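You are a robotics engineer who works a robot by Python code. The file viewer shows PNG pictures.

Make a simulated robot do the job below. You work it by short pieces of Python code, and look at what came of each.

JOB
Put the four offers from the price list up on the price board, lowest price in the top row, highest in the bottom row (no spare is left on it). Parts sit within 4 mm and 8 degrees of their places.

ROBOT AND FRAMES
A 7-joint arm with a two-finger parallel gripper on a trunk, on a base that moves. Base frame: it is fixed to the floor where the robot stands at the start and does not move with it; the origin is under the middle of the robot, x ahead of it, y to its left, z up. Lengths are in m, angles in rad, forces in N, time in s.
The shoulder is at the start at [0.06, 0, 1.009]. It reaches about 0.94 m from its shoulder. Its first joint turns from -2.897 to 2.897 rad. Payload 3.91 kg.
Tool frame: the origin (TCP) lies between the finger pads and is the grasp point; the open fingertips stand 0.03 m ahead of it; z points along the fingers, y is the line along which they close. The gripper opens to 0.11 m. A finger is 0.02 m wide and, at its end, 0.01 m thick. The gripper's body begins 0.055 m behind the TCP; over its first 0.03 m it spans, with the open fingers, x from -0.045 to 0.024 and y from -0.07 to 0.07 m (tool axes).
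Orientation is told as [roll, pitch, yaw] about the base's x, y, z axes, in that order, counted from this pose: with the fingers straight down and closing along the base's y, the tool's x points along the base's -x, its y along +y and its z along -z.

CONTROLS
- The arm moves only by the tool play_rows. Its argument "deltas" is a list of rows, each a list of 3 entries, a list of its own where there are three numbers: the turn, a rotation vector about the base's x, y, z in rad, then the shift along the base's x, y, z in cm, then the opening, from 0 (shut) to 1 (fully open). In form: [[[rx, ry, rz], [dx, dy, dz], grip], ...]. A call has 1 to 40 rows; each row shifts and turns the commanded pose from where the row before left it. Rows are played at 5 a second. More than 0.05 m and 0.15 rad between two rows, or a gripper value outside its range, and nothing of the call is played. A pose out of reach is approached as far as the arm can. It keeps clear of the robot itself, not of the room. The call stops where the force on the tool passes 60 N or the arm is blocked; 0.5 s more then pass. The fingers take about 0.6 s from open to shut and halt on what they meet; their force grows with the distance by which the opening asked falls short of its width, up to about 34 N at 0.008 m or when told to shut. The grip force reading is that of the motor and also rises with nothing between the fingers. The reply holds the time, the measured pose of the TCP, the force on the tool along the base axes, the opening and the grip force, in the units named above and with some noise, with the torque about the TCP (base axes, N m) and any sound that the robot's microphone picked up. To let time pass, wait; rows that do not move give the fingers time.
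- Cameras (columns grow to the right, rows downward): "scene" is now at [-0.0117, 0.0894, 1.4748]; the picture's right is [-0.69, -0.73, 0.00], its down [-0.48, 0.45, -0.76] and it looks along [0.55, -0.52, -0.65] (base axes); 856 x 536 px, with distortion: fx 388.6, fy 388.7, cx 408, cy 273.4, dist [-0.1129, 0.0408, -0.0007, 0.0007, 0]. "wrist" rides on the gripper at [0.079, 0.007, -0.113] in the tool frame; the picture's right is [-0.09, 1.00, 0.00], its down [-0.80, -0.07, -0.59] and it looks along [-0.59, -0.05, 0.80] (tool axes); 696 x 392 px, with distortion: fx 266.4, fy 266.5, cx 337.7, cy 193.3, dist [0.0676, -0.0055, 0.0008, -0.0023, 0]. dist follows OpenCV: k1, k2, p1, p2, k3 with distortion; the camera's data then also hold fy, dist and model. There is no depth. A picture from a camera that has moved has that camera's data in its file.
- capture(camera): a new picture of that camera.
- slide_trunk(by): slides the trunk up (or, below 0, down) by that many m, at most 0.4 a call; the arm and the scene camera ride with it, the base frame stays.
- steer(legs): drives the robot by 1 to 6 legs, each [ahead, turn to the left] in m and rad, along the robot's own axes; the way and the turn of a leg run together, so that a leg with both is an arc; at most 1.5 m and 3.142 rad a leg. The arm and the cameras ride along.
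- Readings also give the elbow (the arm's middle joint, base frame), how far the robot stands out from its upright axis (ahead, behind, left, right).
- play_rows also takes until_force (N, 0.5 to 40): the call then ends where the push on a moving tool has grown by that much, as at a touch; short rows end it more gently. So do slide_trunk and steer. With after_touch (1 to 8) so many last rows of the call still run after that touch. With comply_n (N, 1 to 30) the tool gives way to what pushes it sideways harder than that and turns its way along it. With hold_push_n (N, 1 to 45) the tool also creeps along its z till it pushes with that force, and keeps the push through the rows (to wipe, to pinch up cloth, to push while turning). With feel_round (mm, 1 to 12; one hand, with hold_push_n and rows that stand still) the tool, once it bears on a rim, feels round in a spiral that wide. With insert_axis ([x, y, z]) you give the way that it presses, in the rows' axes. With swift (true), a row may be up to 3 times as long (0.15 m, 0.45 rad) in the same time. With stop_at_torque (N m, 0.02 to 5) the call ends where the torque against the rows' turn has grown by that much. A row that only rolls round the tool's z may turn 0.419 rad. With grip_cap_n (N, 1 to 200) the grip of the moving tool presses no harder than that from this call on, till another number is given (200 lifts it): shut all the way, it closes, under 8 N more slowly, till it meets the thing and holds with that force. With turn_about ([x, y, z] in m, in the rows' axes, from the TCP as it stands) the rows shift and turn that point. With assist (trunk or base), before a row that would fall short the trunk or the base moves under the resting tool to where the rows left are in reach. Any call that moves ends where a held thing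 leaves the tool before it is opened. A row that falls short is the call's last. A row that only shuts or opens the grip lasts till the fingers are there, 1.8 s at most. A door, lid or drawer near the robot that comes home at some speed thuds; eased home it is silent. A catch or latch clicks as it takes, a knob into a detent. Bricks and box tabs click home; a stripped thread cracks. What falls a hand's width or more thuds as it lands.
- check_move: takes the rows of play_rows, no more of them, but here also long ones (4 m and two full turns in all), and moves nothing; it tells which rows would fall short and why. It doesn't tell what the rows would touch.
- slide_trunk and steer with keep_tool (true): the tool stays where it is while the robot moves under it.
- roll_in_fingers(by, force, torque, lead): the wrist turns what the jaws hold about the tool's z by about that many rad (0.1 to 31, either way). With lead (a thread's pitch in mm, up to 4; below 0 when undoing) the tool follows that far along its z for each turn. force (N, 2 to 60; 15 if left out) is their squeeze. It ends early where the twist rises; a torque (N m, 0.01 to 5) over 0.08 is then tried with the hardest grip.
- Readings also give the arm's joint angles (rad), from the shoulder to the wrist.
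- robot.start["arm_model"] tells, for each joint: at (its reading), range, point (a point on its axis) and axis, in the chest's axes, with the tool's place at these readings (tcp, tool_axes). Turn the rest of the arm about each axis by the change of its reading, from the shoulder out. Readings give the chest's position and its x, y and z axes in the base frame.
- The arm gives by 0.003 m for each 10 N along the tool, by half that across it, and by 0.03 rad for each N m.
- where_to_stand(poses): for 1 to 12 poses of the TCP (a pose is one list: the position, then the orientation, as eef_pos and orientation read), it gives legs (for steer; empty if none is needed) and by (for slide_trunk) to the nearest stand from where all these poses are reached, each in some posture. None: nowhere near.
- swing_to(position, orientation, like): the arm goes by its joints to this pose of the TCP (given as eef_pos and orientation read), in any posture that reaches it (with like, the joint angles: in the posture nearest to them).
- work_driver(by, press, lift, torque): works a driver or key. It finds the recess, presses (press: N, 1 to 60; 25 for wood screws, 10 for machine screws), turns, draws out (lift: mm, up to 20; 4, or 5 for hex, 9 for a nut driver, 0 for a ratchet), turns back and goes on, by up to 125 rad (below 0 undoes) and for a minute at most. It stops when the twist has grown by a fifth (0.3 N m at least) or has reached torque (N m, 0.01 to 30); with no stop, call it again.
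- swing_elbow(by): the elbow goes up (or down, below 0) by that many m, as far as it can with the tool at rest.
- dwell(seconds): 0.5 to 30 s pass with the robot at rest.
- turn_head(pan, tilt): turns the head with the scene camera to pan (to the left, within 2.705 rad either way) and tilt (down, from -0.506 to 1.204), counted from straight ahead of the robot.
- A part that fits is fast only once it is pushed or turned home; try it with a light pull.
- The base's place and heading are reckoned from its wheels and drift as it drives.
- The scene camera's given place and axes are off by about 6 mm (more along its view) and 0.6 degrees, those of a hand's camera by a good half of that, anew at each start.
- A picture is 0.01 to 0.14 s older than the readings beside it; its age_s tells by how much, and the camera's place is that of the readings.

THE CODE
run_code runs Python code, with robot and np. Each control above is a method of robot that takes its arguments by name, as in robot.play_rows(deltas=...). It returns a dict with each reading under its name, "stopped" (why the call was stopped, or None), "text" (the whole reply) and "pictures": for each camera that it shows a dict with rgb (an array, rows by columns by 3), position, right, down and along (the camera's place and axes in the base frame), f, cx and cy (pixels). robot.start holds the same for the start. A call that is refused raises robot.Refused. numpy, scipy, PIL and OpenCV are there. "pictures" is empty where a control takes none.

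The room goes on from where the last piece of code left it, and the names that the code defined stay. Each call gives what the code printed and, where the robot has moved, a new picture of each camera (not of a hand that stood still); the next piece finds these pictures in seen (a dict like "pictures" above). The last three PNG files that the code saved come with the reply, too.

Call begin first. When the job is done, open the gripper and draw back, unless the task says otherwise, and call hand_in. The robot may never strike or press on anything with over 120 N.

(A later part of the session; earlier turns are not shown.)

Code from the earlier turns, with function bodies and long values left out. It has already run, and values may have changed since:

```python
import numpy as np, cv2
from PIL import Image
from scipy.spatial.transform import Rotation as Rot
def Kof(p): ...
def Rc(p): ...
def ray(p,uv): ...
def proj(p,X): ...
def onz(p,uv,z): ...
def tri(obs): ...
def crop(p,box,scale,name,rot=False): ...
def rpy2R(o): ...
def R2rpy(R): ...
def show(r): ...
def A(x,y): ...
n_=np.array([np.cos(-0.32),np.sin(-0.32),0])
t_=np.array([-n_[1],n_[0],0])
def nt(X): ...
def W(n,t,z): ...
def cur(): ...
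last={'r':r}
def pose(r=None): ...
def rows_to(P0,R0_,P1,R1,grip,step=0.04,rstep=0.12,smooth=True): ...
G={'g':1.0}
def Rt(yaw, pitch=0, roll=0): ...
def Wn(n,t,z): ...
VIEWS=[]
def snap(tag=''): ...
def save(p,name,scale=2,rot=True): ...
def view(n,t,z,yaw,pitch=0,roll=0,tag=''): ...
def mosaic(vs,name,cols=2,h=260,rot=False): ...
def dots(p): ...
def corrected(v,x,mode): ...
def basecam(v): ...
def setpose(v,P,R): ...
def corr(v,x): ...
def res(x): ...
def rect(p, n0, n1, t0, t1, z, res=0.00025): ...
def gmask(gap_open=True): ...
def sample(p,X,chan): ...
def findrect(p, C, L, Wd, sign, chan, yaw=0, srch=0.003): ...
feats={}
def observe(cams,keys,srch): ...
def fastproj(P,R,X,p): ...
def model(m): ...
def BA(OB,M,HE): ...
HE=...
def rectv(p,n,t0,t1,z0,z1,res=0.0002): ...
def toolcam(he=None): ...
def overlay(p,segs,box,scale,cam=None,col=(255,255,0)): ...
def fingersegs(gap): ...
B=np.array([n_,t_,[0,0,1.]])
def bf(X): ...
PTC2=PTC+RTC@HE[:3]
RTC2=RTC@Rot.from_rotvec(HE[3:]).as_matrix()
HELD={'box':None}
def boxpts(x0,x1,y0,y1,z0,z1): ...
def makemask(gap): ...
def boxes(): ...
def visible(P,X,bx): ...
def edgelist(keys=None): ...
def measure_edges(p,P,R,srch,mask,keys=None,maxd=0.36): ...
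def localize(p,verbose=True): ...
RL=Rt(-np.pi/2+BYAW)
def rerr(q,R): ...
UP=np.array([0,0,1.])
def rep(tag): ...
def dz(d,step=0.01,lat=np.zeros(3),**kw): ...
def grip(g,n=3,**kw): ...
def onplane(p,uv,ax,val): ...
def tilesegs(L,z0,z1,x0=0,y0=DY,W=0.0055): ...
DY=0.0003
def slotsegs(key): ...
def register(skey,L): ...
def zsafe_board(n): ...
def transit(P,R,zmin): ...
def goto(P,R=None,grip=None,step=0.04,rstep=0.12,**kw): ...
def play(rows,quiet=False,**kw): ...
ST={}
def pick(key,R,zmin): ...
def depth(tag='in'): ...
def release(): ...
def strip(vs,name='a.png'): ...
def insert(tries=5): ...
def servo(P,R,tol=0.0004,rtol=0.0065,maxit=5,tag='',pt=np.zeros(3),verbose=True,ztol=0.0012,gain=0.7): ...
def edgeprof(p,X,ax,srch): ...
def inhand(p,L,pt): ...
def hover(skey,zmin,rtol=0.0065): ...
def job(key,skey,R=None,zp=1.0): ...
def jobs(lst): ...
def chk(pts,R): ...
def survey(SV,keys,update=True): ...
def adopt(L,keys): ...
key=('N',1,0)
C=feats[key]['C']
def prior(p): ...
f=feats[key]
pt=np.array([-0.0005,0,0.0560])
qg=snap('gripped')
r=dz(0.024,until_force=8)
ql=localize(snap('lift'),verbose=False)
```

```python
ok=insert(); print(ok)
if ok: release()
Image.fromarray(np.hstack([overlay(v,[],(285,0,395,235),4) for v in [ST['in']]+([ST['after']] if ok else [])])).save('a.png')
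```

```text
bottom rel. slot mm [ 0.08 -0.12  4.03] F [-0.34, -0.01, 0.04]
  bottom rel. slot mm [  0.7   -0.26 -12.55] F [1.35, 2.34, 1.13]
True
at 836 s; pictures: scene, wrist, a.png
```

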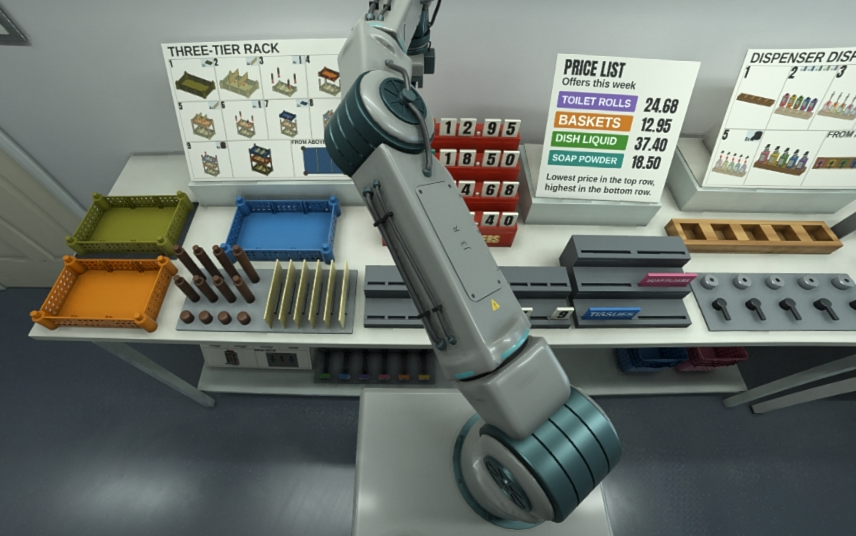

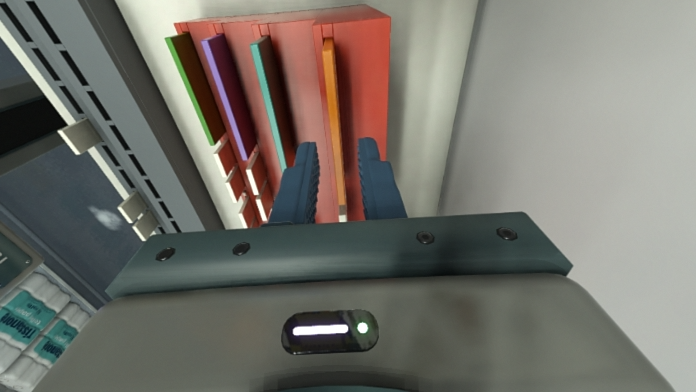

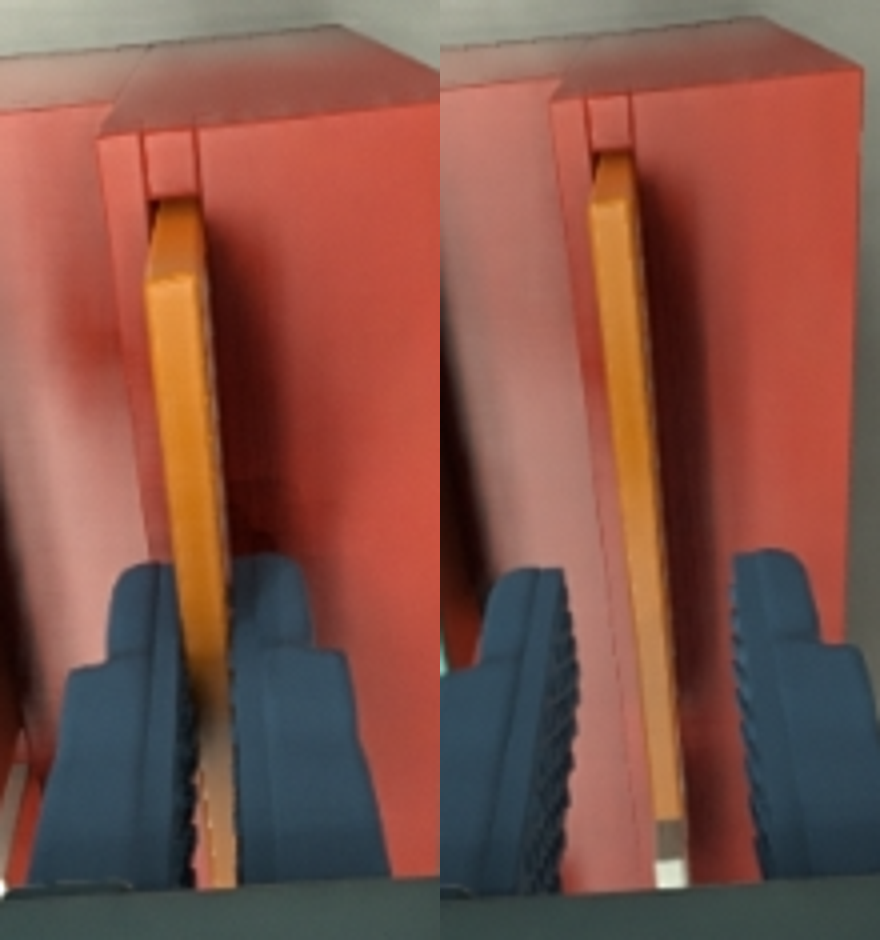

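```python
goto(pose()[0]+UP*0.05,step=0.025)
goto(Wn(0.74,-0.02,1.17),RL); G['g']=1.0
SV=[view(0.76,-0.02,1.17,-0.5,0.05,tag='f0'),view(0.78,-0.01,1.16,0,0.1,tag='f1'),view(0.78,-0.13,1.16,0,0.1,tag='f2'),view(0.76,-0.07,1.16,0,0.2,tag='f3'),
    view(0.71,0.02,1.15,0,0.0,tag='f4'),view(0.70,-0.05,1.14,0,0.0,tag='f5'),view(0.70,-0.15,1.14,0,0.0,tag='f6')]
PK=sorted(k for k in feats if k[0]=='P')
L=survey(SV,PK)
v=view(0.58,-0.07,1.10,0,0.45,tag='front'); crop(v,(170,0,510,230),4,'a.png',rot=True)
save(SV[3],'b.png')
```

```text
loc f0: edges 74 (t 12) med 0.16px shift [ 0.2  0.2 -0.3] tcp [ 0.7602 -0.0182  1.1687] read [ 0.76   -0.0189  1.1695]
loc f1: edges 78 (t 16) med 0.12px shift [-0.5  0.  -0.2] tcp [ 0.7803 -0.0088  1.1587] read [ 0.7806 -0.0092  1.1599]
loc f2: edges 57 (t 10) med 0.24px shift [0.2 0.7 0.1] tcp [ 0.7804 -0.1297  1.1572] read [ 0.7801 -0.1304  1.1569]
loc f3: edges 71 (t 14) med 0.14px shift [-0.2 -0.4  0.1] tcp [ 0.7601 -0.0708  1.1621] read [ 0.76   -0.071   1.1622]
loc f4: edges 107 (t 17) med 0.17px shift [0.5 0.1 0.1] tcp [0.708  0.0185 1.1522] read [0.7075 0.0181 1.152 ]
loc f5: edges 129 (t 22) med 0.11px shift [0.1 0.1 0.5] tcp [ 0.7037 -0.0469  1.1381] read [ 0.7032 -0.048   1.1377]
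loc f6: edges 121 (t 25) med 0.11px shift [ 0.1  0.5 -0.6] tcp [ 0.6994 -0.1471  1.141 ] read [ 0.6991 -0.1479  1.1415]
('P', 0, 0) 0
('P', 0, 1) 3 top rel. slot mm [-0.7  0.6 39.8] res 0.1
('P', 0, 2) 4 top rel. slot mm [-0.6 -0.2 39.9] res 0.1
('P', 0, 3) 4 top rel. slot mm [ 0.1 -0.5 39.9] res 0.1
('P', 0, 4) 4 top rel. slot mm [-0.8 -0.4 40.2] res 0.1
('P', 1, 0) 3 top rel. slot mm [-0.  -0.6 40.9] res 0.7
('P', 1, 1) 4 top rel. slot mm [-0.3  0.1 40.2] res 0.1
('P', 1, 2) 4 top rel. slot mm [-0.3  0.4 39.8] res 0.2
('P', 1, 3) 5 top rel. slot mm [-1.   0.5 40.1] res 0.2
('P', 1, 4) 6 top rel. slot mm [-0.2 -0.1 40. ] res 0.1
('P', 2, 0) 5 top rel. slot mm [ 0.9  0.3 38.2] res 1.2
('P', 2, 1) 5 top rel. slot mm [-0.3  0.1 39.7] res 0.3
('P', 2, 2) 5 top rel. slot mm [-0.7 -0.5 39.8] res 0.2
('P', 2, 3) 3 top rel. slot mm [-1.  0. 40.] res 0.1
('P', 2, 4) 5 top rel. slot mm [-1.2  0.6 40.3] res 0.2
('P', 3, 0) 0
('P', 3, 1) 3 top rel. slot mm [-0.2  0.1 39.4] res 0.1
('P', 3, 2) 3 top rel. slot mm [ 0.2 -0.3 39.5] res 0.2
('P', 3, 3) 2 top rel. slot mm [-0.6  0.3 39.8] res 0.0
('P', 3, 4) 1
at 853 s; pictures: scene, wrist, a.png, b.png
```

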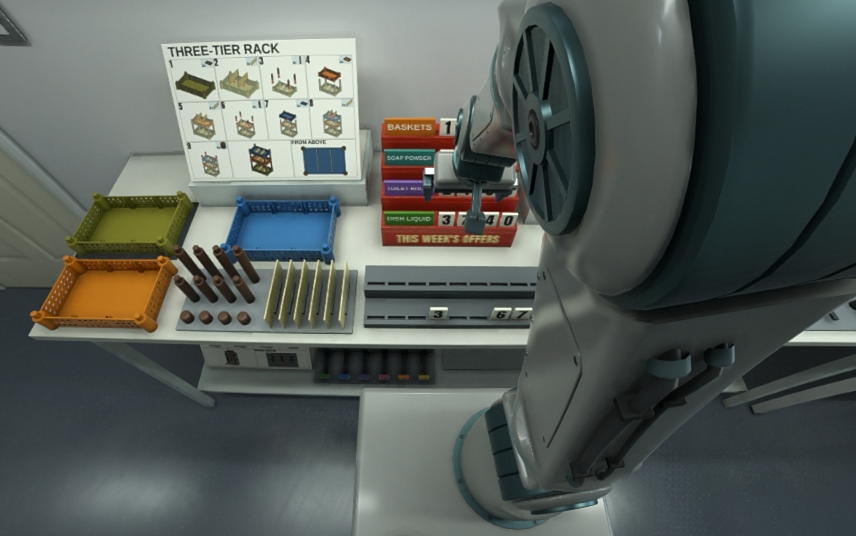

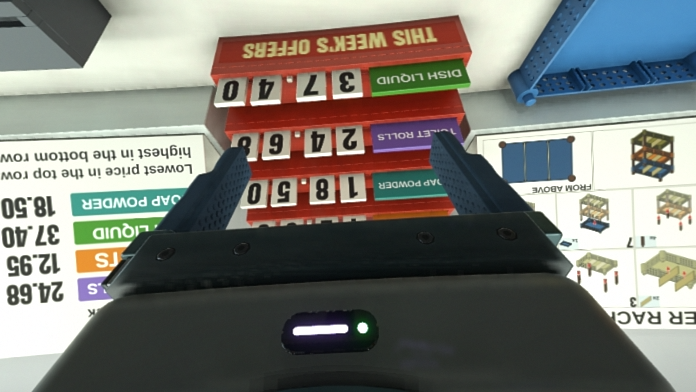

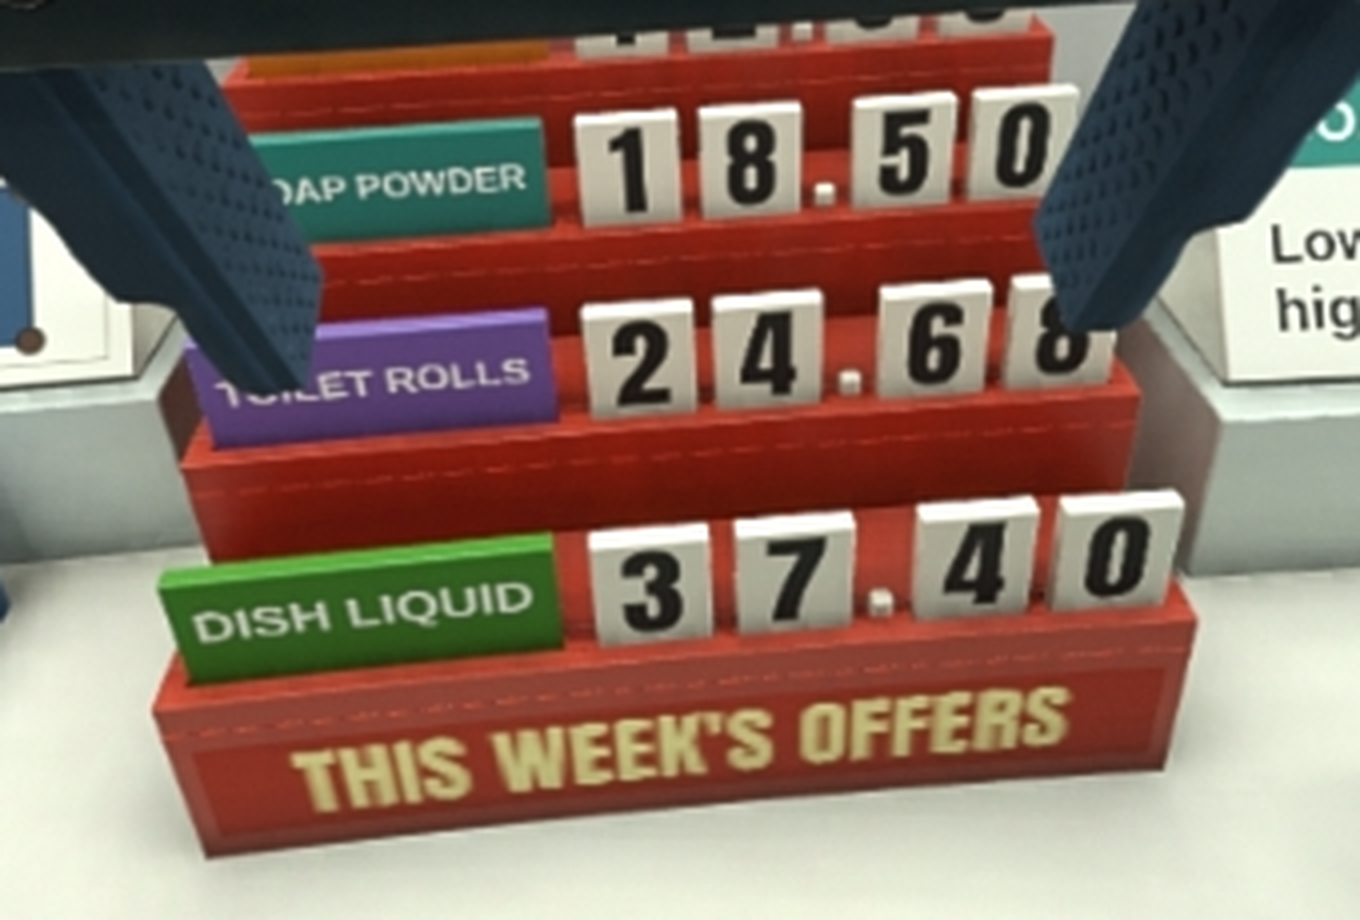

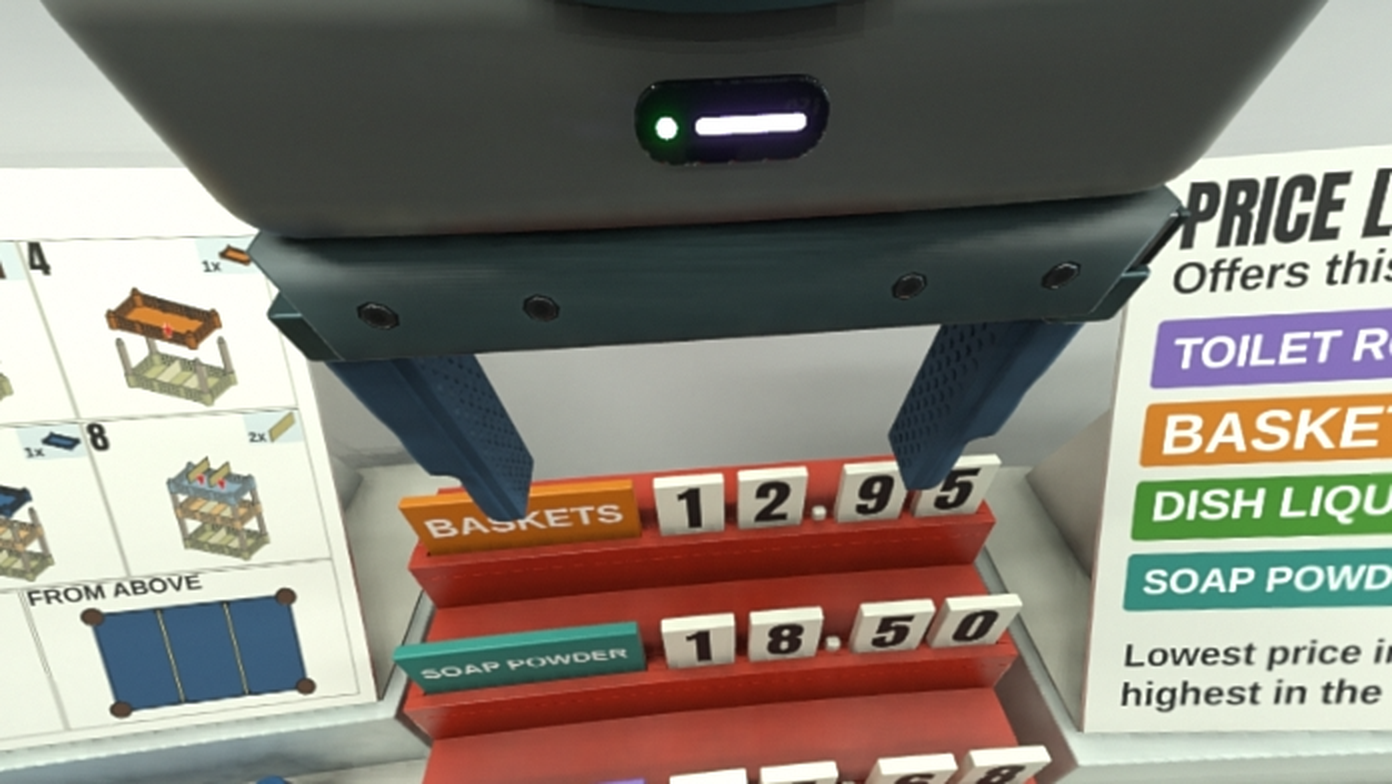

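```python
def nomsegs(k,j):
    C=feats[('S',k,j)]['C']; Lh=(0.1066 if j==0 else 0.0332)/2; c=lambda a,b,z:C+a*n_*0.0028+b*t_*Lh+UP*z
    return [(c(1,1,.04),c(1,-1,.04)),(c(-1,1,.04),c(-1,-1,.04)),(c(1,1,.04),c(-1,1,.04)),(c(1,-1,.04),c(-1,-1,.04)),(c(-1,1,.04),c(-1,1,0)),(c(-1,-1,.04),c(-1,-1,0))]
vf=localize(v)
a=overlay(vf,sum([nomsegs(0,j) for j in range(5)],[]),(200,45,490,120),4.6,col=(0,255,255))
b=overlay(L[3],sum([nomsegs(3,j) for j in range(5)],[]),(190,100,510,175),4.17,col=(0,255,255))
w_=min(a.shape[1],b.shape[1]); Image.fromarray(np.vstack([b[::-1,:w_][:,::-1],a[::-1,:w_][:,::-1]])).save('a.png')
r=goto(Wn(0.58,-0.05,1.20),Rt(0,0.0))
r=goto(Wn(0.50,0.20,1.28),Rt(-0.6,0.0)); show(r)
r=robot.swing_elbow(by=-0.15); last['r']=r; show(r)
robot.dwell(seconds=2)
sc=robot.capture(camera='scene')['pictures']['scene']; crop(sc,(350,40,720,345),3.6,'b.png')
```

```text
loc front: edges 97 (t 22) med 0.15px shift [-0.1  0.4  0.3] tcp [ 0.5775 -0.0709  1.0991] read [ 0.5777 -0.0719  1.0978]
{'stopped': None, 'clock': 857.0, 'eef_pos': [0.5392, 0.0319, 1.2763], 'orientation': [0.002, 0.0, -0.92], 'contact_force': [0.2, 0.6, 0.1], 'finger_gap': 0.1099, 'grip_force': 0.0, 'joint angles': [-1.806, 0.576, -1.541, 1.543, 0.576, 1.578, 0.876], 'elbow': [0.1898, 0.0271, 1.447]}
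{'stopped': None, 'clock': 858.6, 'eef_pos': [0.5387, 0.0314, 1.2762], 'orientation': [0.002, -0.001, -0.918], 'contact_force': [0.2, -1.2, 0.6], 'finger_gap': 0.1099, 'grip_force': 0.0, 'joint angles': [-1.648, 1.101, -2.053, 1.546, 1.063, 2.009, 0.469], 'elbow': [0.2431, 0.1329, 1.3122]}
at 861 s; pictures: scene, wrist, a.png, b.png
```

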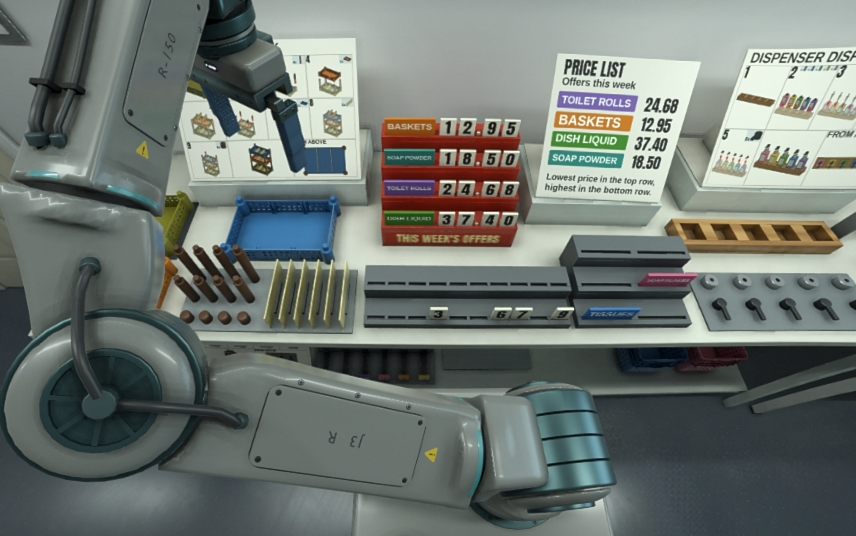

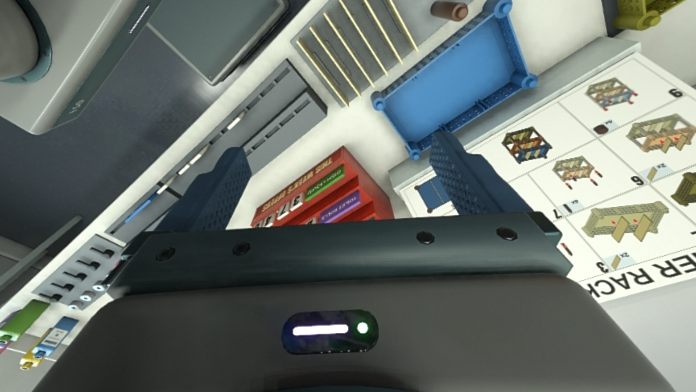

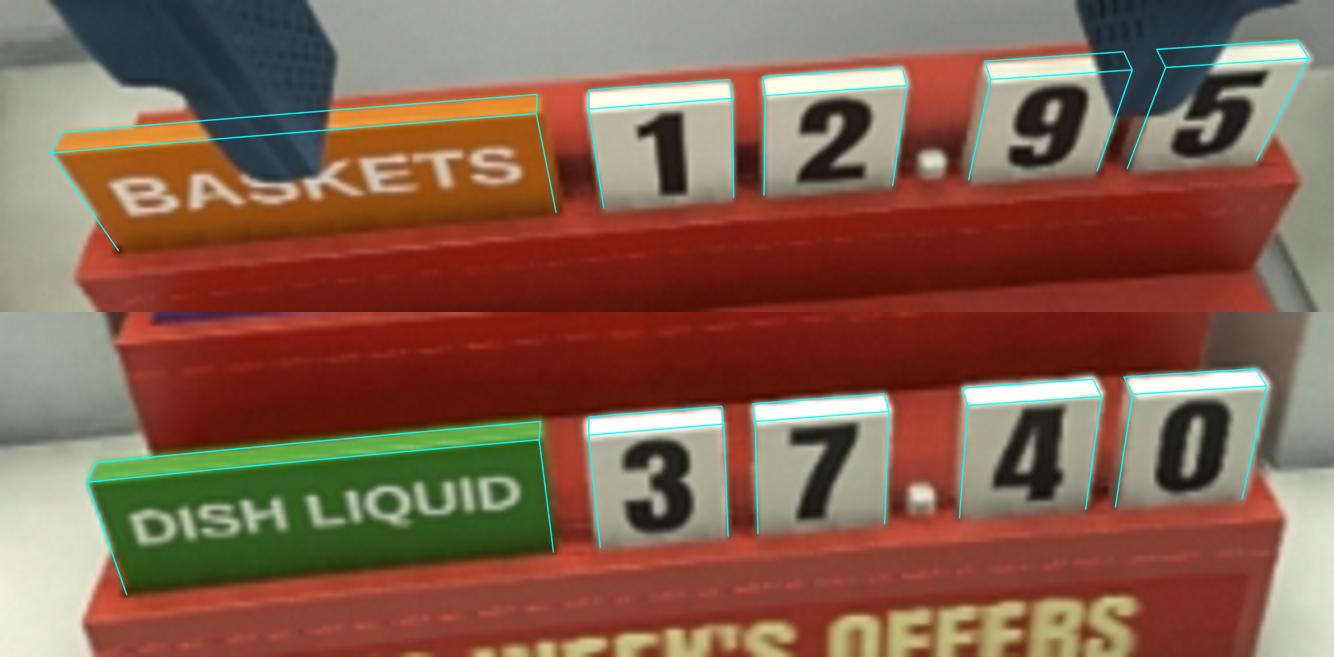

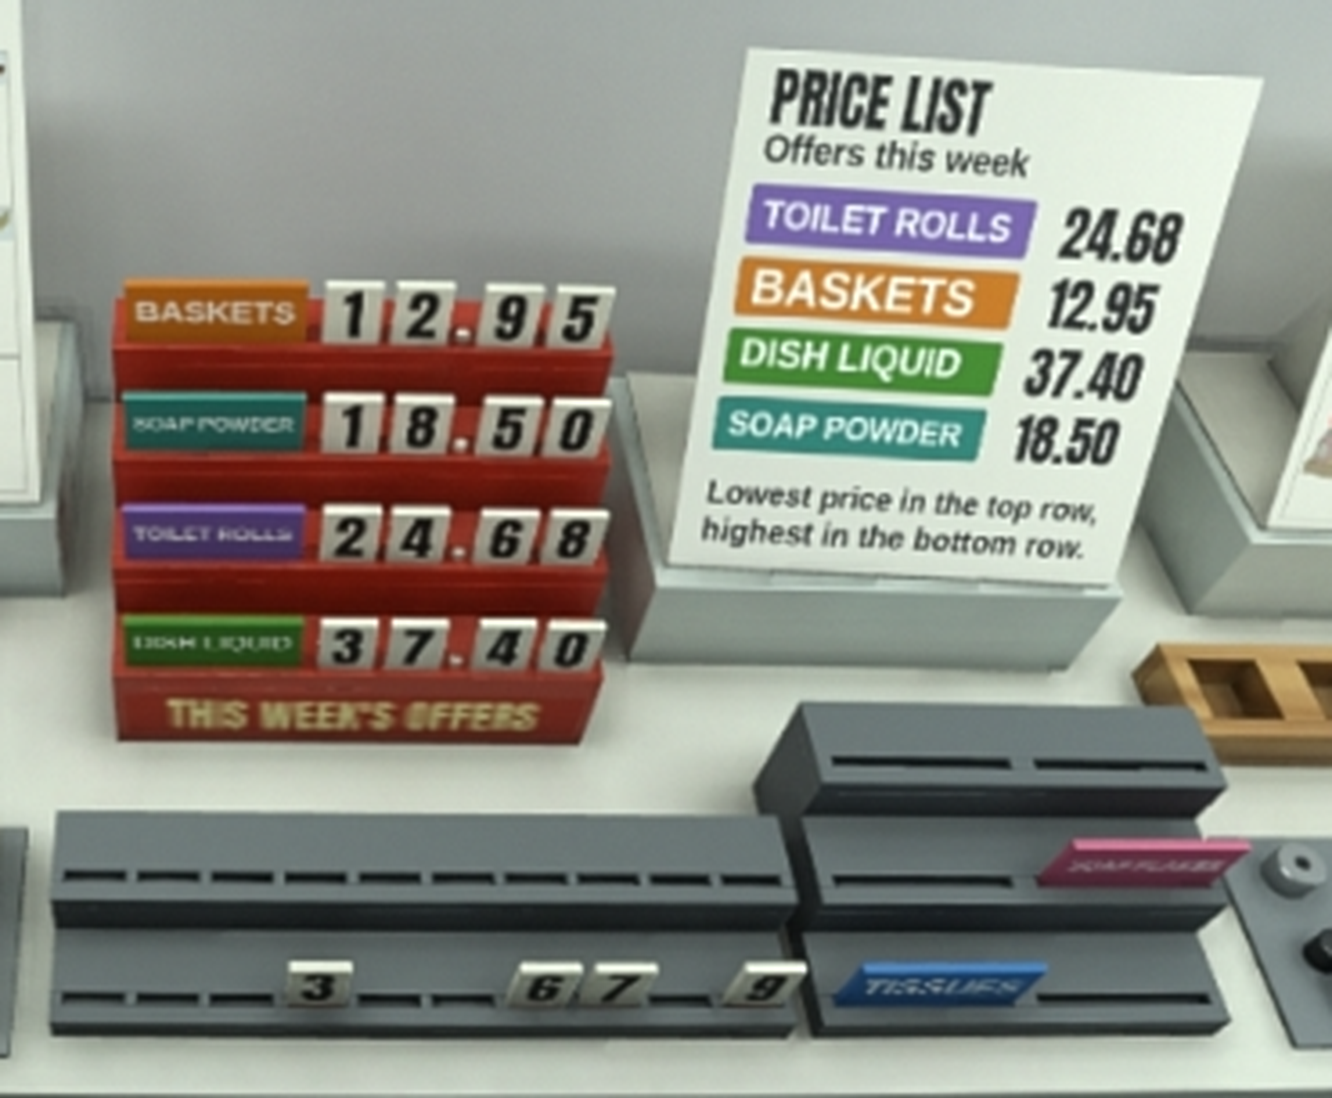

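Request:
hand_in()

```text
Handed in.
```

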